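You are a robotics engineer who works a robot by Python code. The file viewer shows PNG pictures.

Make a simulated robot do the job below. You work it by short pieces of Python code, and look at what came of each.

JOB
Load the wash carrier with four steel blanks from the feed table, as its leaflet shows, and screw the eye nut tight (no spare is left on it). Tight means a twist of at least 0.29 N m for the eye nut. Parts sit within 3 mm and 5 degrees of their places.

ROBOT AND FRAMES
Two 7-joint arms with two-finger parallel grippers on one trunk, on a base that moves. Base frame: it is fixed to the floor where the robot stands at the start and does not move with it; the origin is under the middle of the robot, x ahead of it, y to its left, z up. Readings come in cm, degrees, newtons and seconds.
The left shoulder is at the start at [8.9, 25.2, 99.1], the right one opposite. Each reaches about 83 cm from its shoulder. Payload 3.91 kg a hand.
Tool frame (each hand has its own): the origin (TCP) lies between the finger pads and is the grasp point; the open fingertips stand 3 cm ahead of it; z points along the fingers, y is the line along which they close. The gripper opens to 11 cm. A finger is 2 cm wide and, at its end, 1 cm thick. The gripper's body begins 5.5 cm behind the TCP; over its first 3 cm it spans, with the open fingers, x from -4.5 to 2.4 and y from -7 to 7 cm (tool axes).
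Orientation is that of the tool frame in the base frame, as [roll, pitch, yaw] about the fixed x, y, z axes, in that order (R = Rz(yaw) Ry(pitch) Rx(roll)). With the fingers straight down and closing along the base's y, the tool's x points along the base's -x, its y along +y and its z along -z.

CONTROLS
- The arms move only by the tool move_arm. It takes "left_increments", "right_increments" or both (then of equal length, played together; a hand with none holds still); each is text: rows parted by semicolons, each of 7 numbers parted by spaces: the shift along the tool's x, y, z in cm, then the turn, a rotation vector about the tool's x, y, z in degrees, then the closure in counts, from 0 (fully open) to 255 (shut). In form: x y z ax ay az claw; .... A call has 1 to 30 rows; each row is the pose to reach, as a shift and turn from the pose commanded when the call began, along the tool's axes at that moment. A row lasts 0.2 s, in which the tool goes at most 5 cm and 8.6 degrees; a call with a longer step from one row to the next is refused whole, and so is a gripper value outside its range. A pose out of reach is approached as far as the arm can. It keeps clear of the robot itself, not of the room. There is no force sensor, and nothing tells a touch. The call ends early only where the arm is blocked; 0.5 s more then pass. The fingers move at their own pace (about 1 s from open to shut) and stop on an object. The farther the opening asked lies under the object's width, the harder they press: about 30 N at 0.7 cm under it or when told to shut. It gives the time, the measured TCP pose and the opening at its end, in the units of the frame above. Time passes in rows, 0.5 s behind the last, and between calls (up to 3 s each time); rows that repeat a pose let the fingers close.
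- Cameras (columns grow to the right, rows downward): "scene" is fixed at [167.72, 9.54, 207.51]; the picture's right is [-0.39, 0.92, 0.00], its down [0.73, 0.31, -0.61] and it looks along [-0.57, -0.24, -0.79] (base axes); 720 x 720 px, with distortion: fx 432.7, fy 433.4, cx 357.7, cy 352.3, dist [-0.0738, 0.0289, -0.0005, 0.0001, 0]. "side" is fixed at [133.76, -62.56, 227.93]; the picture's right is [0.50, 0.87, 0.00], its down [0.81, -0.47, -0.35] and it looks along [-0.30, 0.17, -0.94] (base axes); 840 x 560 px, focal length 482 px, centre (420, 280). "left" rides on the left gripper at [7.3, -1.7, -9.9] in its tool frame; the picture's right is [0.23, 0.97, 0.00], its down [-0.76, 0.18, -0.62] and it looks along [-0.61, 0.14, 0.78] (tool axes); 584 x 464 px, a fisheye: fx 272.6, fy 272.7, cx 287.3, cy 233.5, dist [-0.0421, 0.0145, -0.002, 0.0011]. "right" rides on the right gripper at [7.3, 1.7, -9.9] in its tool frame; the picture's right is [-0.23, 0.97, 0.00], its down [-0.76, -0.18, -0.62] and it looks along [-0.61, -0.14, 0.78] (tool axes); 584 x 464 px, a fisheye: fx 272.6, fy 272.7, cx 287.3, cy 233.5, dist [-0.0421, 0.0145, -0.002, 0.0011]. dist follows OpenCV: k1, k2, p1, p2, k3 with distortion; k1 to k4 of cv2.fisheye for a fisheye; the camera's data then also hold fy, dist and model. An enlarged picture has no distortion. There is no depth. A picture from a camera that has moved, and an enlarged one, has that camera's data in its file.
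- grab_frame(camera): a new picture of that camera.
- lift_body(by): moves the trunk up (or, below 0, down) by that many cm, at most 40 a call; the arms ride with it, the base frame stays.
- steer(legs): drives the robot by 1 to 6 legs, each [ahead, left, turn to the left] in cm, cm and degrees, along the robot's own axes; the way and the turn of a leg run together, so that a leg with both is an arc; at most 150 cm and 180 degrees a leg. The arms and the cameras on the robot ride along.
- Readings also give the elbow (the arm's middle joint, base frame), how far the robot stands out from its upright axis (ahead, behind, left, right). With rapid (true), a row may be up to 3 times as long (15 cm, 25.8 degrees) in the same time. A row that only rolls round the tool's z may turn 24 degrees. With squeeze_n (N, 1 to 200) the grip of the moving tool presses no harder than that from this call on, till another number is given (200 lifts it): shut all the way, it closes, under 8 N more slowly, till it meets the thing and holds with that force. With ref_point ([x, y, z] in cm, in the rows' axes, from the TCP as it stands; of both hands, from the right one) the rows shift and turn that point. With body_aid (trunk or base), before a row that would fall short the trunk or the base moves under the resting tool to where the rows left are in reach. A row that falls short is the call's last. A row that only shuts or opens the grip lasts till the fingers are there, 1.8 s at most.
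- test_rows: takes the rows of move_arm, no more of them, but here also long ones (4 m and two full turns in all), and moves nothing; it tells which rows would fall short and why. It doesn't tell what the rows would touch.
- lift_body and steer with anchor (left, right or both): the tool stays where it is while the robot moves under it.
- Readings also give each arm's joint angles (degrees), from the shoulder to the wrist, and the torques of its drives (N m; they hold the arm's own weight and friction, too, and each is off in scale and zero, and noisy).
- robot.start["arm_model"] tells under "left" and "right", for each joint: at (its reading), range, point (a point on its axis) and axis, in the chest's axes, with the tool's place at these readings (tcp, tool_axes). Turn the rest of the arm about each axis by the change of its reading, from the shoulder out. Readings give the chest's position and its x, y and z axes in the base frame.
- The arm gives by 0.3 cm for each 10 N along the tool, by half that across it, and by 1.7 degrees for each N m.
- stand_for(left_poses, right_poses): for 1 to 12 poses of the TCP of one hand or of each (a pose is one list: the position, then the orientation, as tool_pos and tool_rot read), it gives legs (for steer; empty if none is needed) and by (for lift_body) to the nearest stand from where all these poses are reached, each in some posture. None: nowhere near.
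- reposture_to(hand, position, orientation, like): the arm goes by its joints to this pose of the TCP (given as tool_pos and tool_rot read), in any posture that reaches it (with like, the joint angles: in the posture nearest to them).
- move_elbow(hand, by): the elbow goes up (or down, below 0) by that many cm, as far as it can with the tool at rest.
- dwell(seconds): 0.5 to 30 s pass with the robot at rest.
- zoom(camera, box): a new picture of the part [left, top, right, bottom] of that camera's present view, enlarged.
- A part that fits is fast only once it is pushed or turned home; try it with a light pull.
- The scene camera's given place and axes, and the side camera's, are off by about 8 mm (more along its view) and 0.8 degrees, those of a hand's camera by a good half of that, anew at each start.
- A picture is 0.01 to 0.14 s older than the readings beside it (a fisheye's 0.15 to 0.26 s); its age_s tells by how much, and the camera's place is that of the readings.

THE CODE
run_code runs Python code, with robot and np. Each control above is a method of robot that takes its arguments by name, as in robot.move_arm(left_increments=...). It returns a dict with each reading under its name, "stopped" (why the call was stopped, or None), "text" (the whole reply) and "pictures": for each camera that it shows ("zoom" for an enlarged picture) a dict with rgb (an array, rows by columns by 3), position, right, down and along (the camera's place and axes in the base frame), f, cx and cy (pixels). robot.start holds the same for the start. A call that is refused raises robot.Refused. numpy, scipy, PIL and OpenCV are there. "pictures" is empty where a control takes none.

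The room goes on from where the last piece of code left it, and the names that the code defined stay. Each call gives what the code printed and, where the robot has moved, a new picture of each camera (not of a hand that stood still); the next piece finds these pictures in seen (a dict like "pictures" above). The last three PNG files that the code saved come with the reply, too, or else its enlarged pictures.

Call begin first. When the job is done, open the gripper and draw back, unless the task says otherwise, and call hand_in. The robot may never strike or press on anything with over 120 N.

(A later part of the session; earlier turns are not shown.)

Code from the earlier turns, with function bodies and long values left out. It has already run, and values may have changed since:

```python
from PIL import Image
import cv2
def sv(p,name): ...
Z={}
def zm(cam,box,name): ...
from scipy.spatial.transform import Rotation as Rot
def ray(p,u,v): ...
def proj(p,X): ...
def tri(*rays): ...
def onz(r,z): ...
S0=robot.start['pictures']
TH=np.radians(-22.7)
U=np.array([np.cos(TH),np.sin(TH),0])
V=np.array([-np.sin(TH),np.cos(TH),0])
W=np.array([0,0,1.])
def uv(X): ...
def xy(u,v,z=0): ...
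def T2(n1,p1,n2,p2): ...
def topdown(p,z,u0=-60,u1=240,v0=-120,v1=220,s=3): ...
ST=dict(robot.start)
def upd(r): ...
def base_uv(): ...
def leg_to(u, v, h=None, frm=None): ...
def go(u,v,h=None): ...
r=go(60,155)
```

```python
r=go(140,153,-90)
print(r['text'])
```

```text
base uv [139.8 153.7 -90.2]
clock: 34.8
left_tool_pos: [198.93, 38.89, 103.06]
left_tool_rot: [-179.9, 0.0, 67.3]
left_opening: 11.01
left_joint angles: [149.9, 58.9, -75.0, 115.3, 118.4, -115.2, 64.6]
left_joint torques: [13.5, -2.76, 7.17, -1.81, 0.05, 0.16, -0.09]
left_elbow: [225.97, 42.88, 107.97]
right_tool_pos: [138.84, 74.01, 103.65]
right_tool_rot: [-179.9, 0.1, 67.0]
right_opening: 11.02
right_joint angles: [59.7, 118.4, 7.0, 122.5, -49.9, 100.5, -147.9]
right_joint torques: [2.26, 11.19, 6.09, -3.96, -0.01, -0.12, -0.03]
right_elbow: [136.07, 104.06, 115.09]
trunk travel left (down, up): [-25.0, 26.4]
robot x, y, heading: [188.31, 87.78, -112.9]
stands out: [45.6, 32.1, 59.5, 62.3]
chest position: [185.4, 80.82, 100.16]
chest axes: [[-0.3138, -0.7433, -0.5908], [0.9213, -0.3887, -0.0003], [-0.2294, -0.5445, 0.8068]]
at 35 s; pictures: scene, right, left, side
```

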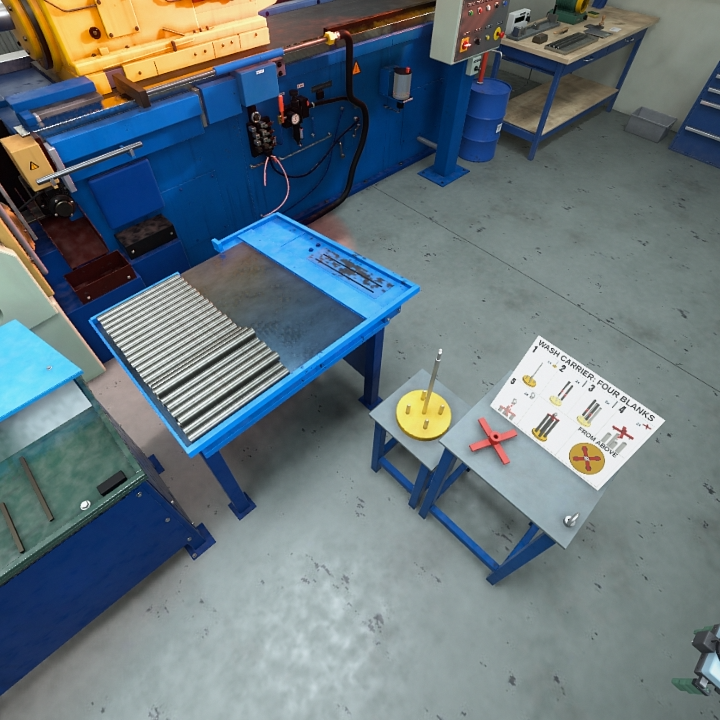

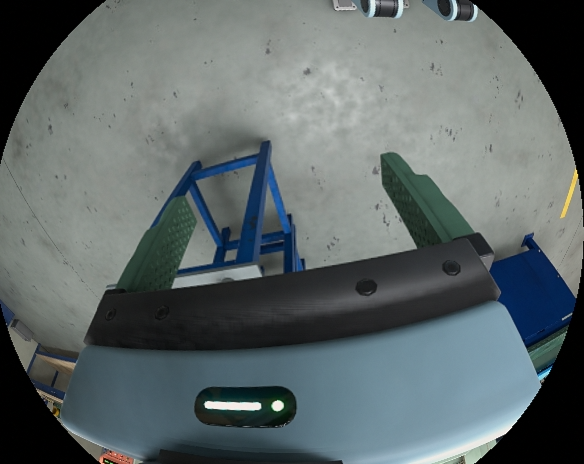

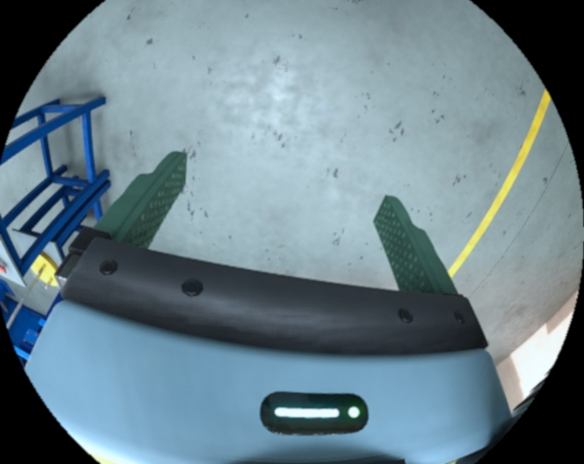

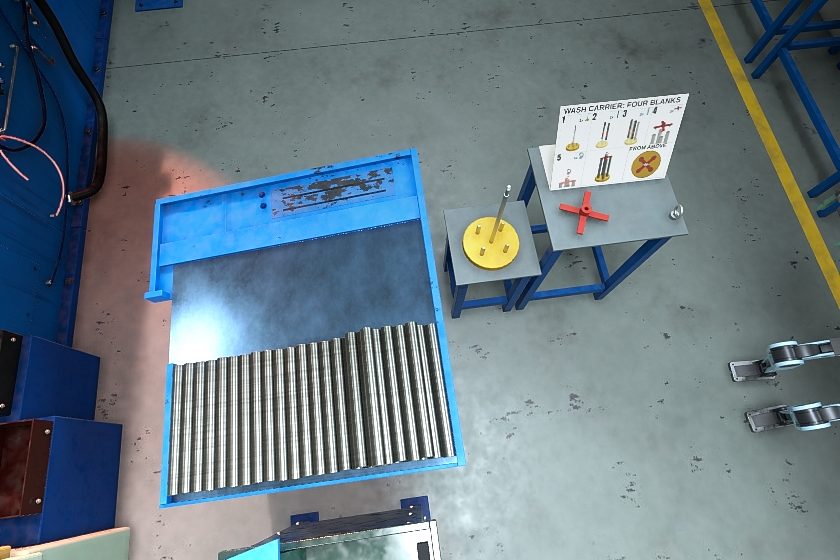

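```python
AM=robot.start['arm_model']
def Rrpy(r): return Rot.from_euler('xyz',r,degrees=True).as_matrix()
def rpy(R): return Rot.from_matrix(R).as_euler('xyz',degrees=True)
def rv(a,deg): return Rot.from_rotvec(np.array(a,float)/np.linalg.norm(a)*np.radians(deg)).as_matrix()
def chest(st=None):
    st=st or ST
    Rc=np.array(st['chest axes']).T; Rc=Rot.from_matrix(Rc).as_matrix()
    return np.array(st['chest position'],float),Rc
def fk_c(h,q):
    m=AM[h]; R=np.eye(3); t=np.zeros(3); pts=[];axs=[]
    for i in range(7):
        a=np.array(m['axis'][i]); p=np.array(m['point'][i])
        pts.append(R@p+t); axs.append(R@a/np.linalg.norm(a))
        Ri=rv(a,q[i]-m['at'][i]); t=R@(p-Ri@p)+t; R=R@Ri
    return R@np.array(m['tcp'])+t, R@Rot.from_matrix(np.array(m['tool_axes']).T).as_matrix(), np.array(pts), np.array(axs)
def fk(h,q,ch=None):
    c,Rc=ch or chest(); p,R,pts,axs=fk_c(h,q)
    return Rc@p+c,Rc@R,pts@Rc.T+c,axs@Rc.T
def pose(h): return np.array(ST[h+'_tool_pos'],float),Rrpy(ST[h+'_tool_rot'])
for h in('left','right'):
    p,R,pts,_=fk(h,ST[h+'_joint angles']); print(h,p,ST[h+'_tool_pos'],rpy(R),pts[3],ST[h+'_elbow'])
def chest_local():
    x,y,hd=ST['robot x, y, heading']; Rz=rv([0,0,1],hd); c,Rc=chest()
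    return Rz.T@(c-[x,y,0]), rpy(Rz.T@Rc)
CH=[(0,*chest_local())]
for by in (8,8,8):
    r=upd(robot.lift_body(by=by)); print(chest_local(),ST['trunk travel left (down, up)'],ST['left_tool_pos'],ST['stands out'],ST['left_joint angles'],ST['right_joint angles'])
    CH.append((CH[-1][0]+by,*chest_local()))
```

```text
left [198.95  38.87 102.96] [198.93, 38.89, 103.06] [-179.98    0.05   67.19] [225.99  42.74 107.57] [225.97, 42.88, 107.97]
right [138.67  74.02 103.49] [138.84, 74.01, 103.65] [-179.98   -0.02   67.05] [136.19 103.85 114.99] [136.07, 104.06, 115.09]
(array([  6.09,  -0.03, 107.77]), array([ 0.  , 31.98, -0.03])) [-33.0, 18.4] [199.0, 38.92, 111.06] [45.8, 31.1, 58.9, 64.1] [146.5, 57.5, -76.6, 112.3, 117.3, -115.1, 62.6] [42.5, 108.4, 25.5, 120.0, -54.2, 109.3, -141.0]
(array([  4.36,  -0.07, 115.69]), array([ 0.01, 25.69, -0.03])) [-41.0, 10.4] [199.0, 38.86, 119.01] [45.9, 28.6, 58.4, 63.9] [139.3, 56.2, -77.2, 109.5, 115.5, -115.1, 60.6] [30.9, 109.4, 28.5, 118.1, -55.4, 107.9, -142.0]
(array([  0.63,   0.03, 124.11]), array([ 0.01, 13.22, -0.03])) [-49.0, 2.4] [198.82, 38.81, 127.06] [46.0, 28.0, 57.3, 62.6] [123.3, 52.9, -76.6, 103.1, 110.2, -115.1, 56.3] [11.5, 115.2, 27.4, 113.3, -56.2, 100.9, -146.7]
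at 40 s; pictures: scene, right, left, side
```

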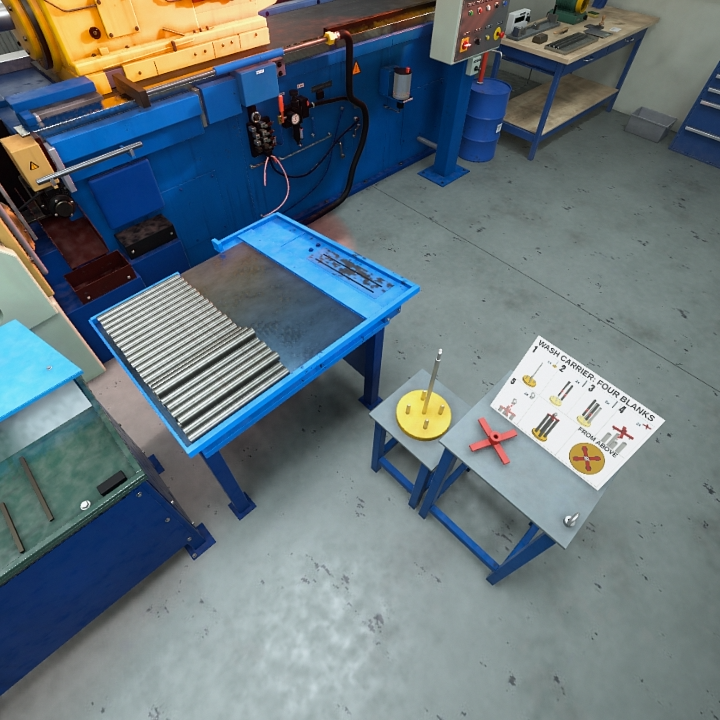

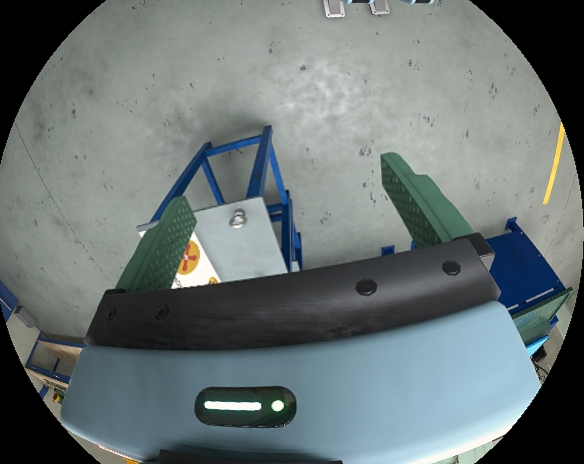

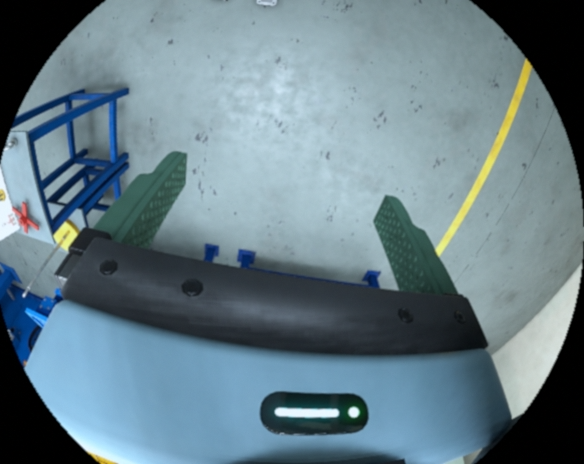

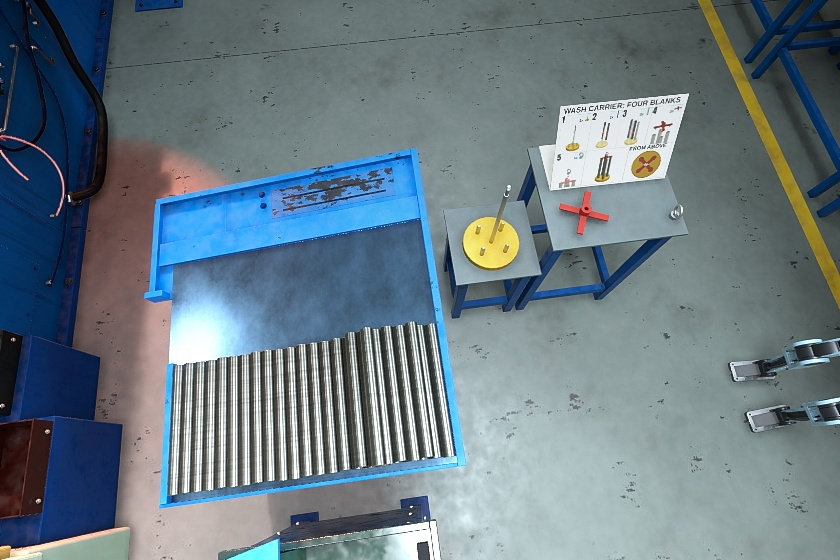

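```python
from scipy.optimize import least_squares
Q=np.array([U,V,W])
LO={h:np.array(AM[h]['range'])[:,0] for h in AM}; HI={h:np.array(AM[h]['range'])[:,1] for h in AM}
def chest_at(u,v,hd,lift):
    L=[c[0] for c in CH]; 
    x=np.interp(lift,L,[c[1][0] for c in CH]); z=100.2+lift; pit=np.interp(lift,L,[c[2][1] for c in CH])
    Rz=rv([0,0,1],hd); return Rz@np.array([x,0,z])+[u,v,0], Rz@rv([0,1,0],pit)
def chest_uv():
    c,Rc=chest(); return Q@c,Q@Rc
def TR(z,x):
    z=np.array(z,float);z/=np.linalg.norm(z);x=np.array(x,float);x-=z*(x@z);x/=np.linalg.norm(x);return np.stack([x,np.cross(z,x),z],1)
def _rod(a,t):
    K=np.array([[0,-a[2],a[1]],[a[2],0,-a[0]],[-a[1],a[0],0]]);return np.eye(3)+np.sin(t)*K+(1-np.cos(t))*K@K
_A={h:np.array(AM[h]['axis'])/np.linalg.norm(AM[h]['axis'],axis=1)[:,None] for h in AM}
_P={h:np.array(AM[h]['point']) for h in AM}
_T={h:Rot.from_matrix(np.array(AM[h]['tool_axes']).T).as_matrix() for h in AM}
def fk_c(h,q):
    m=AM[h]; R=np.eye(3); t=np.zeros(3); pts=np.zeros((7,3));axs=np.zeros((7,3))
    for i in range(7):
        a=_A[h][i]; p=_P[h][i]
        pts[i]=R@p+t; axs[i]=R@a
        Ri=_rod(a,np.radians(q[i]-m['at'][i])); t=R@(p-Ri@p)+t; R=R@Ri
    return R@np.array(m['tcp'])+t, R@_T[h], pts, axs
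def ik(h,p,R,q0,ch,center=0.0,it=60):
    q=np.array(q0,float); mid=(LO[h]+HI[h])/2; hw=(HI[h]-LO[h])/2
    for k in range(it):
        pp,RR,pts,axs=fk(h,q,ch)
        e=np.r_[p-pp,20*Rot.from_matrix(R@RR.T).as_rotvec()]
        J=np.r_[np.cross(axs,pp-pts).T,20*axs.T]
        Jp=J.T@np.linalg.inv(J@J.T+0.5*np.eye(6))
        dq=Jp@e
        if center and k<it-8:
            x=(q-mid)/hw; dq+=(np.eye(7)-np.linalg.pinv(J)@J)@(-center*x**3*100/hw)
        dq=np.degrees(dq); s=np.abs(dq).max()
        if s>20: dq*=20/s
        q=np.clip(q+dq,LO[h],HI[h])
        if s<0.02: break
    pp,RR,pts,axs=fk(h,q,ch)
    err=np.linalg.norm(np.r_[p-pp,20*Rot.from_matrix(R@RR.T).as_rotvec()])
    return q,err,pts
def margin(h,q): return np.min(np.minimum(q-LO[h],HI[h]-q))
rng=np.random.default_rng(0)
def ik_all(h,p,R,ch,n=14):
    out=[]
    for i in range(n):
        q,err,pts=ik(h,np.array(p,float),R,rng.uniform(LO[h]*.7+HI[h]*.3*0,HI[h]*.8),ch,center=0.3)
        if err<0.1 and not any(np.abs(q-o[0]).max()<25 for o in out): out.append((q,pts))
    return sorted(out,key=lambda o:-margin(h,o[0]))
def show(h,p,R,ch,n=14):
    for q,pts in ik_all(h,p,R,ch,n)[:4]: print('   ',np.round(q),'m',round(margin(h,q)),'elb',np.round(pts[3]),'wr',np.round(pts[5]))
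for stand in [(135,55,180,16),(135,55,-150,16),(135,50,-135,16)]:
    ch=chest_at(*stand); print(stand)
    for nm,p,R in [('pick x+u',(129.4,-10,100),TR([0,0,-1],[1,0,0])),('pick x-u',(129.4,-10,100),TR([0,0,-1],[-1,0,0])),('place camdown',(69,27,78),TR([-1,0,0],[0,0,-1])),('place camup',(69,27,78),TR([-1,0,0],[0,0,1]))]:
        print('  ',nm); show('left',p,R,ch)
```

```text
(135, 55, 180, 16)
   pick x+u
    [134.  35.  83. 114.  78.  80.  31.] m 30 elb [105.   8. 124.] wr [129. -10. 119.]
    [ 132.   36.   83.  114. -101.  -82. -150.] m 22 elb [105.   8. 123.] wr [129. -10. 119.]
    [-54.  36.  97. 114. -93. 105. 150.] m 10 elb [153.   8. 111.] wr [129. -10. 119.]
    [ -51.   37.   97.  114.   86. -107.  -31.] m 8 elb [153.   8. 110.] wr [129. -10. 119.]
   pick x-u
    [128.  36.  83. 114. -99. -85.  30.] m 30 elb [104.   8. 121.] wr [129. -10. 119.]
    [ 138.   35.   84.  114.   76.   77. -148.] m 24 elb [105.   8. 125.] wr [129. -10. 119.]
    [-54.  36.  97. 114. -92. 105. -30.] m 10 elb [154.   8. 111.] wr [129. -10. 119.]
    [ -50.   37.   97.  114.   85. -108.  149.] m 7 elb [153.   7. 110.] wr [129. -10. 119.]
   place camdown
    [ 49.  28. -43.  72. -81. -30. 122.] m 50 elb [115.  16.  88.] wr [88. 27. 78.]
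    [ 39.   3.   0.  72. -11.   5.  14.] m 26 elb [118.  28.  84.] wr [88. 27. 78.]
    [  40.   -7.   15.   72.  104.  -14. -115.] m 16 elb [118.  33.  84.] wr [88. 27. 78.]
    [ 42. -12.  23.  72. -86.  19.  68.] m 11 elb [117.  35.  85.] wr [88. 27. 78.]
   place camup
    [ 54.  32. -54.  72. -75. -36. -56.] m 55 elb [113.  14.  90.] wr [88. 27. 78.]
    [ 43.  21. -28.  72.  88.  20. 120.] m 44 elb [117.  19.  86.] wr [88. 27. 78.]
    [  39.   -3.    9.   72.  -62.    9. -123.] m 20 elb [118.  31.  84.] wr [88. 27. 78.]
    [ 40.  -5.  12.  72. 110. -11.  62.] m 18 elb [118.  32.  84.] wr [88. 27. 78.]
(135, 55, -150, 16)
   pick x+u
    [ 65.  96. -37. 109.  95. -91. -15.] m 24 elb [158.   1. 118.] wr [129. -10. 119.]
    [ 24. 122. -20. 109. -63.  62. 156.] m 16 elb [154.   4. 132.] wr [129. -10. 119.]
    [132.  -9.  99. 109.  77.  79.  53.] m 14 elb [113.  16. 124.] wr [129. -10. 119.]
    [ 119.   -9.   87.  109.  -95.  -92. -129.] m 14 elb [112.  16. 118.] wr [129. -10. 119.]
   pick x-u
    [ 30. 114. -18. 109. -71.  71. -20.] m 33 elb [156.   3. 128.] wr [129. -10. 119.]
    [ 77.  95. -47. 109. -86.  93. -15.] m 22 elb [158.   1. 117.] wr [129. -10. 119.]
    [ 134.   -8.  101.  109.   75.   77. -127.] m 15 elb [114.  16. 125.] wr [129. -10. 119.]
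    [ -6.  85.  42. 109. -91. 101. -15.] m 14 elb [158.   1. 113.] wr [129. -10. 119.]
   place camdown
   place camup
(135, 50, -135, 16)
   pick x+u
    [-17. 120.  36. 108. 108. -73. -10.] m 27 elb [158.  -2. 127.] wr [129. -10. 119.]
    [ 107.   69.  -73.  108.   90. -100.   -6.] m 15 elb [159.  -4. 114.] wr [129. -10. 119.]
    [ -9. 128.  22. 108. -64.  64. 166.] m 6 elb [156.  -1. 131.] wr [129. -10. 119.]
   pick x-u
    [-15. 122.  33. 108. -71.  71. -11.] m 25 elb [158.  -2. 128.] wr [129. -10. 119.]
    [111.  69. -78. 108. -89.  98.  -6.] m 17 elb [159.  -4. 115.] wr [129. -10. 119.]
    [-13. 123.  29. 108. 111. -69. 168.] m 4 elb [157.  -1. 129.] wr [129. -10. 119.]
    [ 156.  -20.  134.  108.   56.   57. -108.] m 3 elb [124.  16. 134.] wr [129. -10. 119.]
   place camdown
   place camup
at 40 s; pictures: none, as the robot has not moved
```

```python
from scipy.spatial.transform import Slerp
def interp(p0,R0,p1,R1,s):
    return p0+(p1-p0)*s, R0@Rot.from_rotvec(Rot.from_matrix(R0.T@R1).as_rotvec()*s).as_matrix()
def simpath(h,q,wps,ch,center=0.02,verbose=True):
    p,R,_,_=fk(h,q,ch)
    for p1,R1 in wps:
        p1=np.array(p1,float); mm=999;me=0
        for s in np.linspace(0,1,16)[1:]:
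            pp,RR=interp(p,R,p1,R1,s); q,err,pts=ik(h,pp,RR,q,ch,center=center,it=14); mm=min(mm,margin(h,q)); me=max(me,err)
        if verbose: print('  ',p1,np.round(q),'m',round(mm),'e',round(me,1),'elb',np.round(pts[3]))
        p,R=p1,R1
    return q
ch=chest_at(132,63,180,20)
DN=np.array([0,0,-1.])
for nm,x,xp in [('camfwd',[-1,0,0],[0,0,1]),('camback',[1,0,0],[0,0,-1])]:
    Rp=TR(DN,x); Rq=TR([-1,0,0],xp)
    for q,pts in ik_all('left',(129.4,-16,101),Rp,ch)[:3]:
        print(nm,np.round(q),np.round(pts[3]))
        simpath('left',q,[((129.4,-16,113),Rp),((105,0,115),Rp),((92,25,113),Rp),((80,30,113),Rq),((76,30,86),Rq),((71,26.5,78),rv(W,-10)@Rq)],ch)
```

```text
camfwd [ 131.   55.   88.   77.   74.   78. -130.] [112.   9. 126.]
   [129.4 -16.  113. ] [ 140.   52.   68.   72.   72.   93. -128.] m 22 e 0.0 elb [113.  10. 130.]
   [105.   0. 115.] [ 131.    9.   81.   98.   68.   92. -109.] m 23 e 0.0 elb [ 98.  30. 132.]
   [ 92.  25. 113.] [103. -23.  59. 115.  83. 115. -86.] m 0 e 5.6 elb [ 96.  48. 117.]
   [ 80.  30. 113.] [ 45. -23.  32. 142. 164.  77. -39.] m 0 e 17.3 elb [112.  49.  92.]
   [76. 30. 86.] [ 18.  20.  -6.  96. 121.   8.  79.] m 0 e 17.4 elb [126.  27.  88.]
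   [71.  26.5 78. ] [ 33.   7.  16.  61. 117. -31.  63.] m 30 e 0.0 elb [117.  33.  88.]
camfwd [117.  55.  89.  77. -95. -86.  48.] [111.   9. 122.]
   [129.4 -16.  113. ] [ 128.   55.   67.   72.  -97. -101.   50.] m 14 e 0.0 elb [112.   9. 126.]
   [105.   0. 115.] [ 122.   11.   74.   98. -104. -102.   68.] m 13 e 0.0 elb [ 96.  29. 127.]
   [ 92.  25. 113.] [ 102.  -23.   59.  115.  -97. -115.   94.] m 0 e 5.6 elb [ 96.  48. 117.]
   [ 80.  30. 113.] [ 45. -22.  31. 134.  21. -71. 140.] m 0 e 8.3 elb [112.  49.  92.]
   [76. 30. 86.] [ 18.   5.   9.  96.  64. -10. 121.] m 2 e 0.0 elb [126.  35.  86.]
   [71.  26.5 78. ] [ 43.  39. -50.  61.  61.  31. 171.] m 1 e 0.0 elb [115.  19.  95.]
camfwd [ 26. 127. -93.  77.  -5.  50. -89.] [130.  10. 137.]
   [129.4 -16.  113. ] [ 27. 138. -90.  72.  -8.  66. -87.] m 9 e 0.0 elb [131.  13. 142.]
   [105.   0. 115.] [ 23. 146. -46.  98. -29.  62. -35.] m 0 e 1.6 elb [127.  18. 146.]
   [ 92.  25. 113.] [  7. 142.   3. 114. -44.  62.  20.] m 0 e 0.0 elb [119.  18. 145.]
   [ 80.  30. 113.] [ -54.  103.   58.  140. -164.   64.  104.] m 0 e 14.5 elb [117.   6. 121.]
   [76. 30. 86.] [ -66.  147.    2.  110. -164.  105.  172.] m 0 e 29.8 elb [ 99.  20. 119.]
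   [71.  26.5 78. ] [ -66.  147.   -1.   91. -164.   95.  172.] m 0 e 35.6 elb [100.  20. 119.]
camback [ 117.   55.   89.   77.  -96.  -86. -132.] [111.   9. 122.]
   [129.4 -16.  113. ] [ 128.   55.   67.   72.  -98. -100. -130.] m 15 e 0.0 elb [112.   9. 126.]
   [105.   0. 115.] [ 123.   10.   75.   98. -105. -100. -112.] m 15 e 0.0 elb [ 96.  29. 128.]
   [ 92.  25. 113.] [ 102.  -23.   59.  115.  -97. -115.  -86.] m 0 e 5.6 elb [ 96.  48. 117.]
   [ 80.  30. 113.] [ 44. -21.  30. 134.  21. -70. -38.] m 0 e 8.3 elb [112.  48.  92.]
   [76. 30. 86.] [ 17.   9.   5.  96.  49.  -6. -40.] m 4 e 0.0 elb [126.  32.  87.]
   [71.  26.5 78. ] [ 39.  36. -40.  61.  50.  27.  -3.] m 35 e 0.0 elb [116.  20.  94.]
camback [ -18.  126.  -93.   77. -133.  -61. -120.] [117.   9. 133.]
   [129.4 -16.  113. ] [ -14.  134. -105.   72. -135.  -76. -118.] m 13 e 0.0 elb [117.  12. 137.]
   [105.   0. 115.] [ -66.  147. -114.  106.  -95. -115. -118.] m 0 e 16.8 elb [101.  17. 123.]
   [ 92.  25. 113.] [ -66.  147. -124.  144. -128. -115. -116.] m 0 e 43.4 elb [101.  18. 123.]
   [ 80.  30. 113.] [ -66.  147. -147.  144. -164. -115. -172.] m 0 e 57.1 elb [101.  18. 124.]
   [76. 30. 86.] [ -66.  147.    4.   97.  -19.  -99. -172.] m 0 e 58.1 elb [ 99.  20. 119.]
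   [71.  26.5 78. ] [ -66.  147.    8.   72.  -37.  -86. -172.] m 0 e 23.6 elb [ 99.  20. 119.]
camback [ 21. 127. -93.  77.   1.  50.  87.] [128.  10. 137.]
   [129.4 -16.  113. ] [ 20. 138. -93.  72.   2.  65.  87.] m 9 e 0.0 elb [128.  13. 142.]
   [105.   0. 115.] [ 22. 147. -46.  98. -28.  61. 144.] m 0 e 3.2 elb [127.  18. 146.]
   [ 92.  25. 113.] [  7. 147.  -9. 115. -23.  50. 172.] m 0 e 5.6 elb [119.  19. 146.]
   [ 80.  30. 113.] [-23. 119.  19. 134. -20. -66. 127.] m 0 e 7.0 elb [114.   9. 130.]
   [76. 30. 86.] [-66. 147.  18.  97. -30. -89. 162.] m 0 e 7.5 elb [ 99.  20. 119.]
   [71.  26.5 78. ] [-66. 147.  17.  74. -42. -81. 172.] m 0 e 23.1 elb [ 99.  20. 119.]
at 40 s; pictures: none, as the robot has not moved
```

```python
for st in [(128,58,-90,20),(135,55,-120,20)]:
  ch=chest_at(*st); Rz=rv(W,st[2]); b=np.array([st[0],st[1],0])
  print('STAND',st)
  for nm,x in [('cam-u',[-1,0,0]),('cam+u',[1,0,0])]:
    Rp=TR(DN,x)
    for q,pts in ik_all('left',(129.4,-10,101),Rp,ch,n=20)[:2]:
        print(nm,np.round(q),np.round(pts[3]))
        Rq=Rz@TR([1,0,0],[0,0,1])
        q2=simpath('left',q,[((129.4,-10,113),Rp),(b+Rz@[68,25,106],Rq),(b+Rz@[66,28,80],Rq)],ch)
```

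```text
STAND (128, 58, -90, 20)
STAND (135, 55, -120, 20)
cam-u [112.  38. -93.  74. -88.  89. -24.] [156.   5. 121.]
   [129.4 -10.  113. ] [123.  35. -92.  69. -82. 100. -26.] m 15 e 0.0 elb [155.   6. 126.]
   [122.65 -16.39 106.  ] [  53.   28.  -30.  102. -164.   44.   50.] m 0 e 13.3 elb [158.  15.  96.]
   [126.25 -16.16  80.  ] [  39.   12.  -16.   61. -132.  -15.  -31.] m 0 e 7.1 elb [153.  24.  90.]
cam-u [103.  37. -79.  74.  83. -96. 156.] [156.   5. 117.]
   [129.4 -10.  113. ] [ 116.   35.  -79.   69.   90. -106.  154.] m 9 e 0.0 elb [155.   5. 124.]
   [122.65 -16.39 106.  ] [ 46.  -5.   4.  98.   3. -35. 171.] m 0 e 2.7 elb [144.  25.  91.]
   [126.25 -16.16  80.  ] [ 38.   9. -11.  61.  36.  13. 157.] m 2 e 0.0 elb [152.  25.  89.]
cam+u [106.  38. -83.  74.  86. -94. -24.] [156.   5. 118.]
   [129.4 -10.  113. ] [ 118.   35.  -82.   69.   92. -105.  -26.] m 10 e 0.0 elb [155.   6. 124.]
   [122.65 -16.39 106.  ] [ 112.   43. -117.   98.  -19.  -59.  -60.] m 12 e 0.0 elb [159.   6. 119.]
   [126.25 -16.16  80.  ] [  73.   31. -104.   61.  -55.  -55.  -35.] m 31 e 0.0 elb [156.  11. 101.]
cam+u [114.  38. -98.  74. -85.  87. 156.] [156.   5. 122.]
   [129.4 -10.  113. ] [125.  35. -95.  69. -80.  98. 154.] m 16 e 0.0 elb [155.   6. 127.]
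   [122.65 -16.39 106.  ] [ 134.   23. -147.  101. -164.   67.  151.] m 0 e 9.1 elb [150.   7. 130.]
   [126.25 -16.16  80.  ] [  97.   10. -147.   68. -164.   74.  172.] m 0 e 14.7 elb [142.   9. 110.]
at 40 s; pictures: none, as the robot has not moved
```

```python
def P(h):
    p,R=pose(h); return Q@p,Q@R
CLAW={'left':0,'right':0}
def cl(cm): return int(round(np.clip(255*(1-cm/11.0),0,255)))
def rows_for(h,wps,claw=None,v=2.5,w=5.0,hold=0,start=None,ease=True):
    p0,R0=start or P(h); c=CLAW[h] if claw is None else claw
    rows=[]; pa,Ra=p0,R0
    for p1,R1 in wps:
        p1=np.array(p1,float); R1=Ra if R1 is None else R1
        ang=np.degrees(Rot.from_matrix(Ra.T@R1).magnitude()); d=np.linalg.norm(p1-pa)
        n=max(1,int(np.ceil(max(d/v,ang/w))))
        for i in range(1,n+1):
            s=i/n
            if ease and n>=4: s=0.6*s+0.4*(0.5-0.5*np.cos(np.pi*s))
            p,R=interp(pa,Ra,p1,R1,s)
            rows.append(np.r_[R0.T@(p-p0),np.degrees(Rot.from_matrix(R0.T@R).as_rotvec()),c])
        pa,Ra=p1,R1
    rows+= [rows[-1]]*hold
    return rows
def txt(rows): return '; '.join(' '.join('%.3f'%x for x in r[:6])+' %d'%r[6] for r in rows)
def info(h):
    p,R=P(h); print(h,'tcp',p,'z',R[:,2],'x',R[:,0],'open',ST[h+'_opening'],'elb',np.round(uv(ST[h+'_elbow'])),'q',np.round(ST[h+'_joint angles']))
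def mv(h,p,R=None,claw=None,v=2.5,w=5.0,hold=0,quiet=False,**kw):
    p=np.array(p,float); p0,R0=P(h); R=R0 if R is None else R
    ang=np.degrees(Rot.from_matrix(R0.T@R).magnitude()); d=np.linalg.norm(p-p0)
    k=int(np.ceil(max(d/v,ang/w,1)/(29-hold)))
    for i in range(1,k+1):
        pi,Ri=interp(p0,R0,p,R,i/k)
        r=upd(robot.move_arm(**{h+'_increments':txt(rows_for(h,[(pi,Ri)],claw,v,w,hold)[:30])},**kw))
        if claw is not None: CLAW[h]=claw
        pe,Re=P(h); e=np.linalg.norm(pe-pi); ea=np.degrees(Rot.from_matrix(Re.T@Ri).magnitude())
        if r.get('stopped') or e>1.0 or ea>3:
            print('!! off by',round(e,2),round(ea,1)); print(r['text'][:400]); info(h); raise RuntimeError('move fell short')
    if not quiet: info(h)
    return r
def grip(h,claw,hold=1,**kw):
    r=upd(robot.move_arm(**{h+'_increments':'; '.join(['0 0 0 0 0 0 %d'%claw]*hold)},**kw)); CLAW[h]=claw; print(h,'opening',ST[h+'_opening']); return r
def test(h,wps):
    p0,R0=P(h); rows=[np.r_[R0.T@(np.array(p,float)-p0),np.degrees(Rot.from_matrix(R0.T@R).as_rotvec()),CLAW[h]] for p,R in wps]
    r=robot.test_rows(**{h+'_increments':txt(rows)}); print(r['text']); return r
def repost(h,p,R,like=None):
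    kw={} if like is None else {'like':[float(x) for x in like]}
    r=upd(robot.reposture_to(hand=h,position=[float(x) for x in Q.T@np.array(p,float)],orientation=[float(x) for x in rpy(Q.T@R)],**kw)); info(h); return r
def loc(a,l,z):
    u,v,hd=base_uv(); return np.array([u,v,0])+rv(W,hd)@np.array([a,l,z],float)
def locR(z,x): return rv(W,base_uv()[2])@TR(z,x)
ch=chest_uv()
print('left'); show('left',loc(50,12,116),locR(DN,[0,1,0]),ch,30)
print('left other'); show('left',loc(50,12,116),locR(DN,[0,-1,0]),ch,30)
print('right'); show('right',loc(42,-28,116),locR(DN,[-1,0,0]),ch,30)
print('right fwd'); show('right',loc(55,-25,116),locR([1,0,-1],[0,0,1]),ch,30)
info('left');info('right')
```

```text
left
    [ 125.   26. -102.   87.  -71.   89.  149.] m 23 elb [177. 122. 134.] wr [152. 104. 135.]
    [116.  26. -89.  87. 101. -97. -28.] m 18 elb [177. 121. 131.] wr [152. 104. 135.]
left other
    [121.  26. -97.  87. -74.  92. -30.] m 23 elb [177. 121. 133.] wr [152. 104. 135.]
    [118.  26. -93.  87. 103. -95. 151.] m 20 elb [177. 121. 132.] wr [152. 104. 135.]
right
    [-28. 131.  48. 111. 117. -78.  48.] m 16 elb [ 91. 134. 140.] wr [112. 112. 135.]
    [ -27.  132.   46.  111.  -62.   77. -132.] m 15 elb [ 91. 134. 140.] wr [112. 112. 135.]
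    [ 117.   57.  -88.  111.  -77.  100. -124.] m 15 elb [ 88. 131. 129.] wr [112. 112. 135.]
    [ 115.   56.  -85.  111.  102. -101.   56.] m 14 elb [ 88. 131. 128.] wr [112. 112. 135.]
right fwd
    [ 104.   54.  -80.  115. -125.   77.   63.] m 29 elb [ 89. 129. 124.] wr [115. 112. 129.]
    [ 104.   54.  -80.  115.   55.  -77. -117.] m 29 elb [ 90. 129. 124.] wr [115. 112. 129.]
    [ 141.   48. -127.  115.   64.  -55. -103.] m 20 elb [ 91. 131. 137.] wr [115. 112. 129.]
    [ -34.  135.   47.  115.   65.  -51. -100.] m 12 elb [ 93. 131. 139.] wr [115. 112. 129.]
left tcp [168.44 112.53 127.06] z [ 0.  0. -1.] x [0. 1. 0.] open 11.01 elb [190. 130. 132.] q [ 123.   53.  -77.  103.  110. -115.   56.]
right tcp [ 99.38 121.7  127.34] z [-0.  0. -1.] x [0.01 1.   0.  ] open 11.02 elb [ 85. 148. 139.] q [  12.  115.   27.  113.  -56.  101. -147.]
at 40 s; pictures: none, as the robot has not moved
```

```python
RP=TR(DN,[1,0,0])
test('left',[(loc(50,12,120),RP)])
mv('left',loc(50,12,120),RP,v=4,w=8)
r=go(130,75,-90)
print(ST['stands out']); info('left');info('right')
```

```text
every row is in reach
Traceback (most recent call last):
  File "code15", line 4, in <module>
    mv('left',loc(50,12,120),RP,v=4,w=8)
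    ~~^^^^^^^^^^^^^^^^^^^^^^^^^^^^^^^^^^
  File "code14", line 30, in mv
    r=upd(robot.move_arm(**{h+'_increments':txt(rows_for(h,[(pi,Ri)],claw,v,w,hold)[:30])},**kw))
          ~~~~~~~~~~~~~~^^^^^^^^^^^^^^^^^^^^^^^^^^^^^^^^^^^^^^^^^^^^^^^^^^^^^^^^^^^^^^^^^^^^^^^^
Refused: row 5 steps farther than a row can; nothing moved
at 40 s; pictures: scene, side
```

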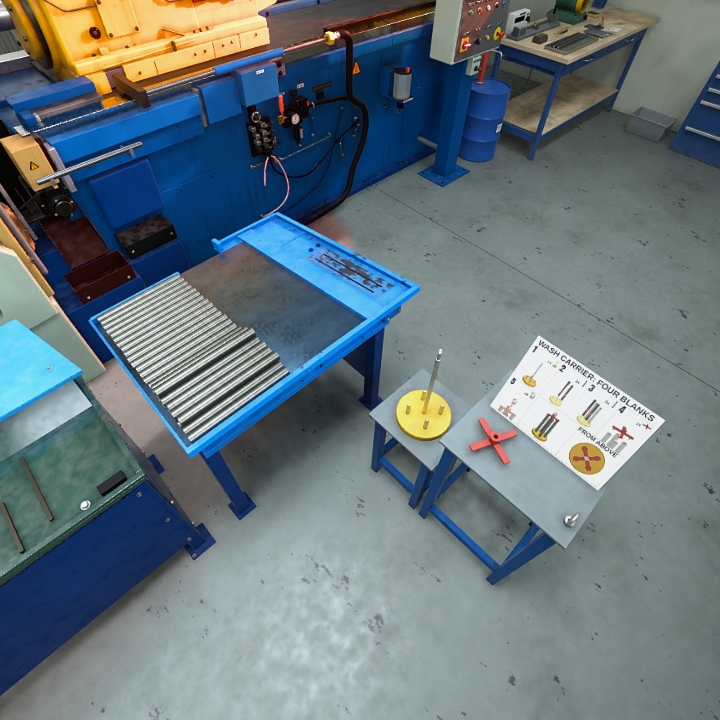

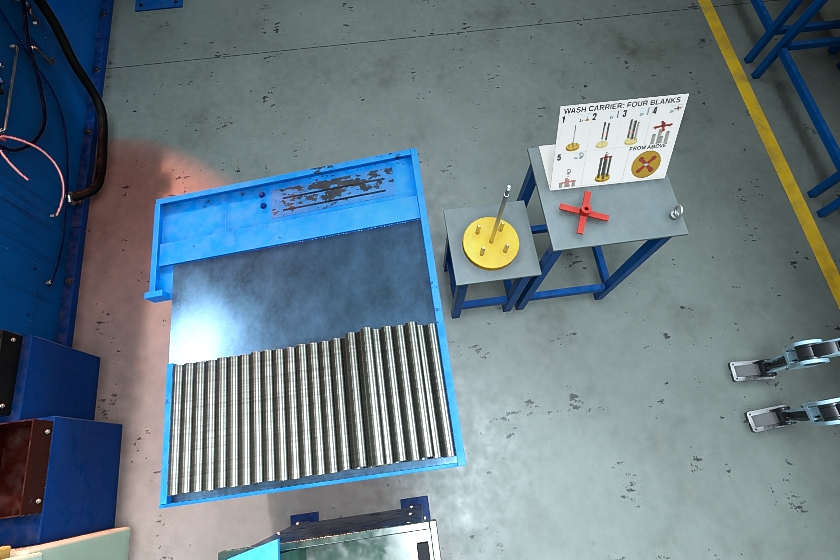

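```python
mv('left',loc(50,12,120),RP,v=3.5,w=6)
r=go(130,75,-90)
print(ST['stands out']); info('left');info('right')
```

```text
left tcp [151.65 103.75 120.08] z [ 0.  0. -1.] x [ 1. -0. -0.] open 11.01 elb [176. 121. 133.] q [ 119.   25.  -88.   84.  104. -101.  -29.]
base uv [129.8  75.8 -90.6]
[56.6, 28.0, 43.5, 62.6]
left tcp [141.22  26.06 120.14] z [ 0. -0. -1.] x [ 1. -0.  0.] open 11.01 elb [166.  43. 133.] q [ 119.   25.  -88.   84.  104. -100.  -29.]
right tcp [ 89.13  44.56 127.64] z [-0. -0. -1.] x [ 0.01  1.   -0.  ] open 11.02 elb [ 75.  71. 139.] q [  11.  115.   27.  113.  -56.  101. -147.]
at 47 s; pictures: scene, right, left, side
```

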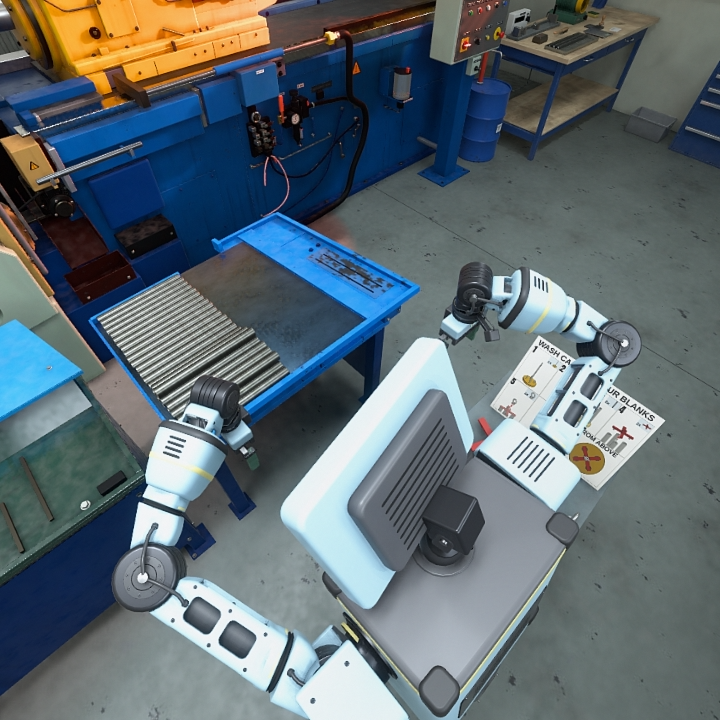

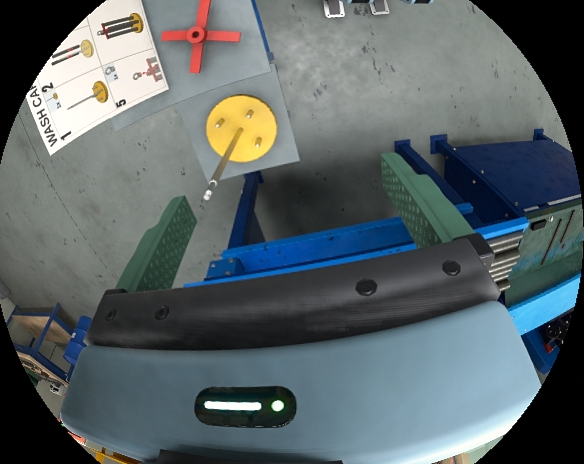

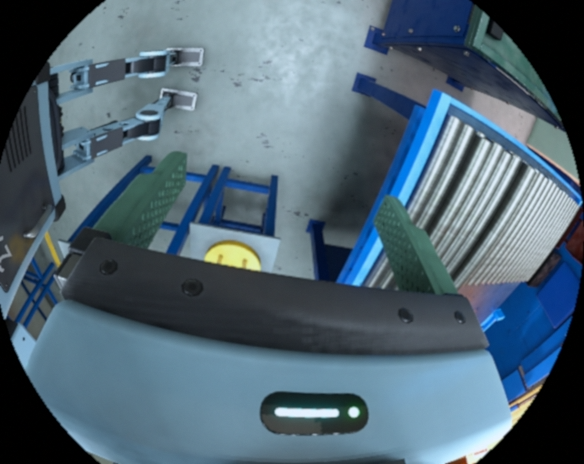

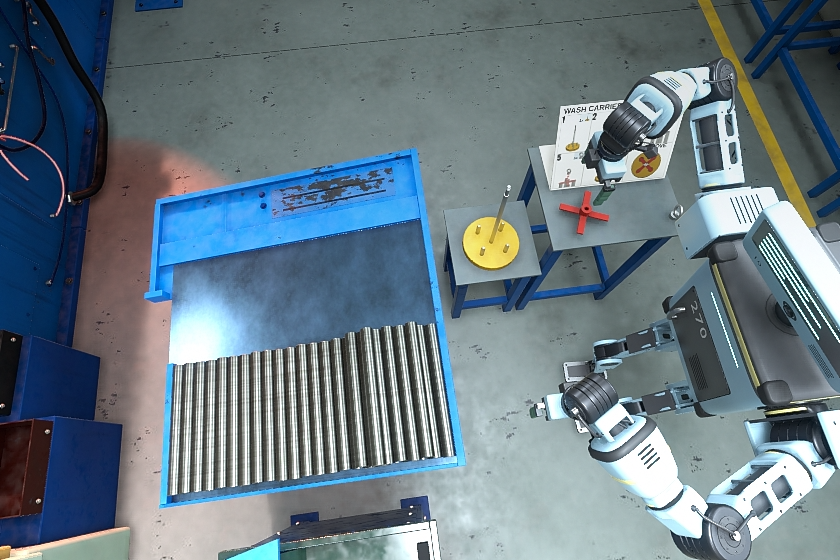

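```python
def zm(cam,box,name,save=True):
    r=robot.zoom(camera=cam,box=[int(round(b)) for b in box]); p=r['pictures']['zoom']
    if save: sv(p,name+'.png')
    Z[name]=p; return p
zm('right',[170,85,300,210],'c_r0')
r=go(128,44,-90)
Rv=TR([0.5,0,-0.87],[-1,0,0])
show('right',(96,-6,108),Rv,chest_uv(),20)
test('right',[((96,0,120),TR(DN,[-1,0,0])),((96,-6,108),Rv)])
```

```text
base uv [128.   44.1 -90. ]
    [ 96.  60. -80.  88. -67.  81. 116.] m 34 elb [ 75.  23. 122.] wr [ 87.  -6. 124.]
    [ 85.  59. -64.  88. 107. -87. -62.] m 28 elb [ 76.  22. 119.] wr [ 87.  -6. 124.]
    [-40. 131.  33.  88. -31.  59.  96.] m 16 elb [ 79.  22. 136.] wr [ 87.  -6. 124.]
    [135. -10. 137.  88.  68.  82.  31.] m 10 elb [107.  12. 139.] wr [ 87.  -6. 124.]
right hand would fall short: row 1, 2 (row 1: joint 6, 7 at its end (1 is at the shoulder); short by 9.0 cm and 50.0 degrees; another posture of the arm reaches the last pose; with body_aid the robot looks for a place from which the rows are in reach)
at 50 s; pictures: scene, right, left, side, c_r0.png
```

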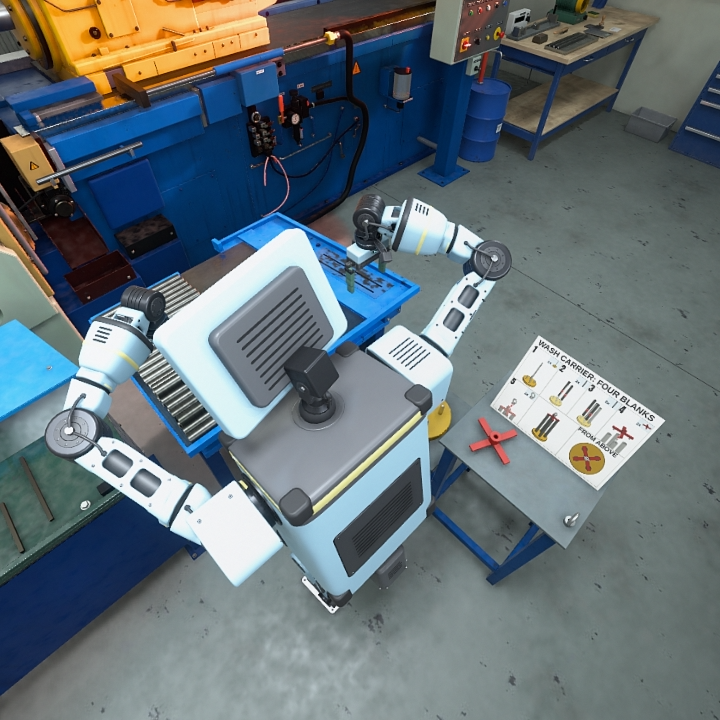

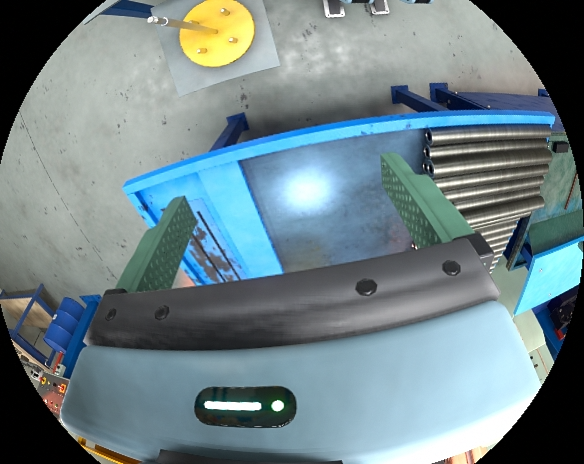

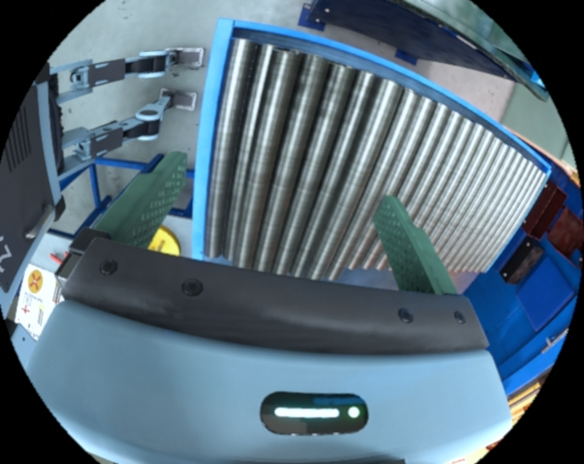

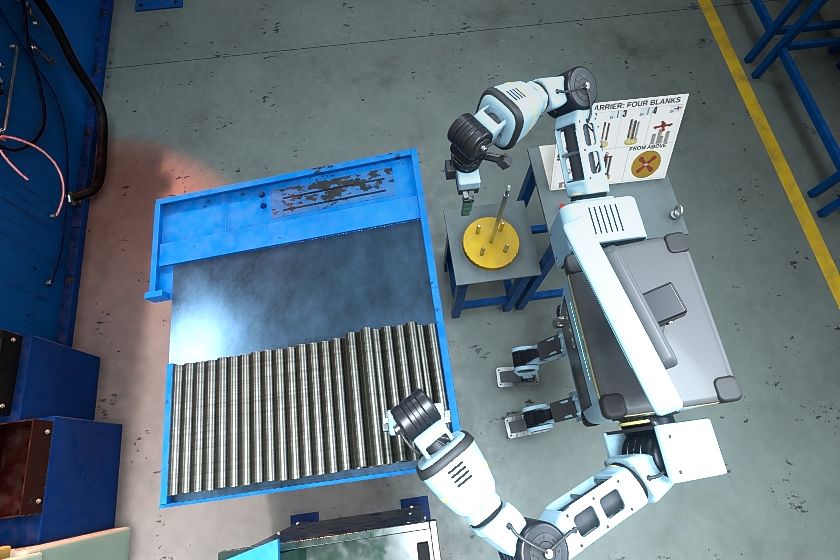

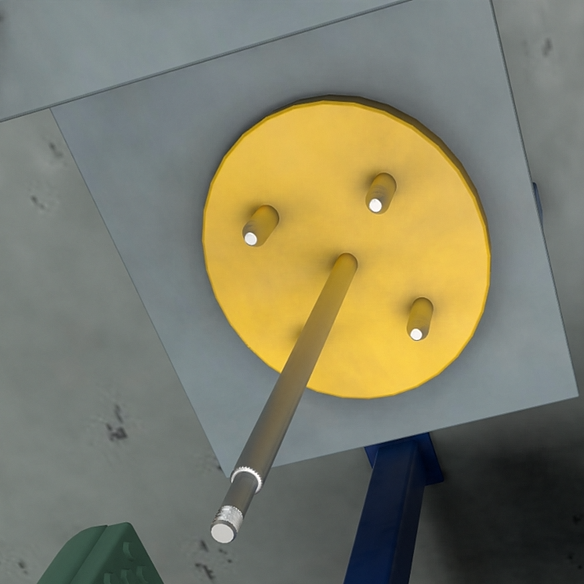

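```python
zm('right',[130,0,270,110],'c_r1')
def roll(h,deg,step=20,dz=0,**kw):
    n=int(np.ceil(abs(deg)/step)); 
    r=upd(robot.move_arm(**{h+'_increments':txt([np.r_[0,0,dz*i/n,0,0,deg*i/n,CLAW[h]] for i in range(1,n+1)])},**kw)); return r
roll('right',135); roll('right',135); info('right')
test('right',[((96,-2,118),Rv),((96,-8,106),Rv)])
mv('right',(96,-2,118),Rv)
mv('right',(96,-8,108),Rv)
```

```text
right tcp [ 87.67  12.13 127.6 ] z [ 0. -0. -1.] x [-1.  0. -0.] open 11.02 elb [ 79.  42. 147.] q [ 20. 133.   6. 113. -45.  85. 111.]
every row is in reach
right tcp [ 95.92  -1.87 118.04] z [ 0.5   0.   -0.87] x [-0.87 -0.   -0.5 ] open 11.02 elb [ 78.  27. 141.] q [-20. 131.  25.  95. -26.  66. 100.]
right tcp [ 95.99  -7.97 107.96] z [ 0.5  -0.   -0.87] x [-0.87 -0.   -0.5 ] open 11.02 elb [ 81.  20. 137.] q [-40. 136.  29.  82. -23.  59.  90.]
at 57 s; pictures: scene, right, side, c_r1.png
```

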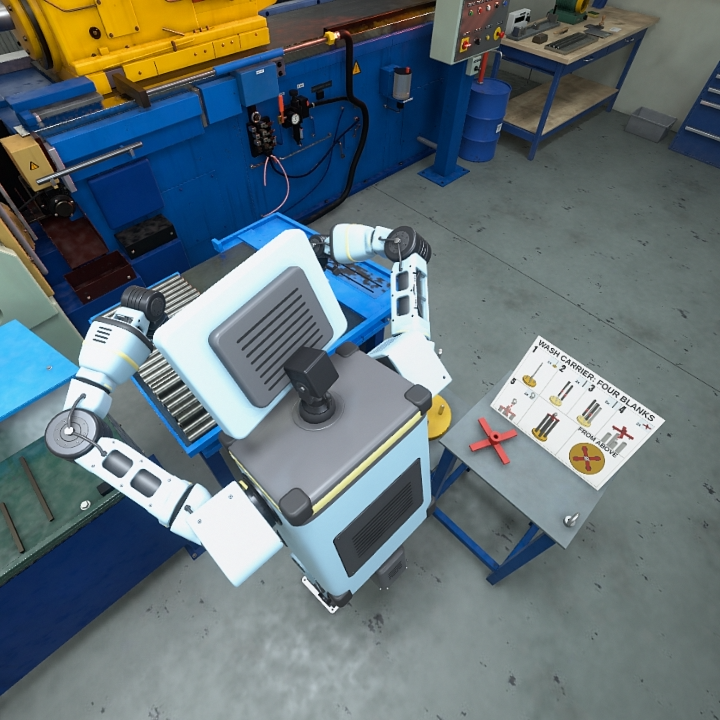

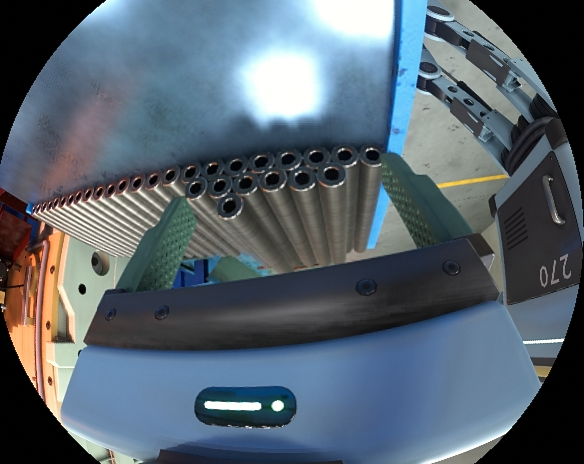

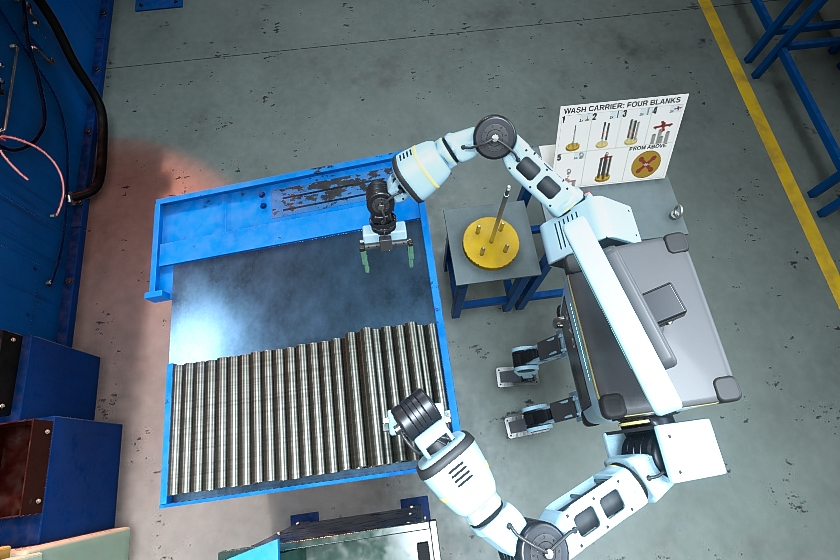

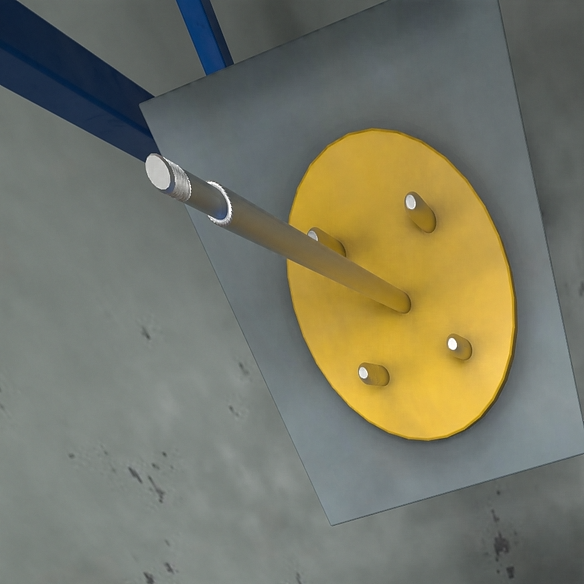

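```python
p=zm('right',[170,125,395,235],'e0')
print({k:v for k,v in p.items() if k!='rgb'},p['rgb'].shape)
zm('right',[175,140,285,225],'e1')
zm('right',[270,125,390,215],'e2')
```

```text
{'position': array([ 75.65, -38.5 , 112.79]), 'right': array([0.56, 0.82, 0.11]), 'down': array([ 0.25, -0.3 ,  0.92]), 'along': array([ 0.79, -0.49, -0.38]), 'f': 618.1, 'cx': 306.3, 'cy': 431.7, 'age_s': 0.259} (584, 584, 3)
at 57 s; pictures: e0.png, e1.png, e2.png
```

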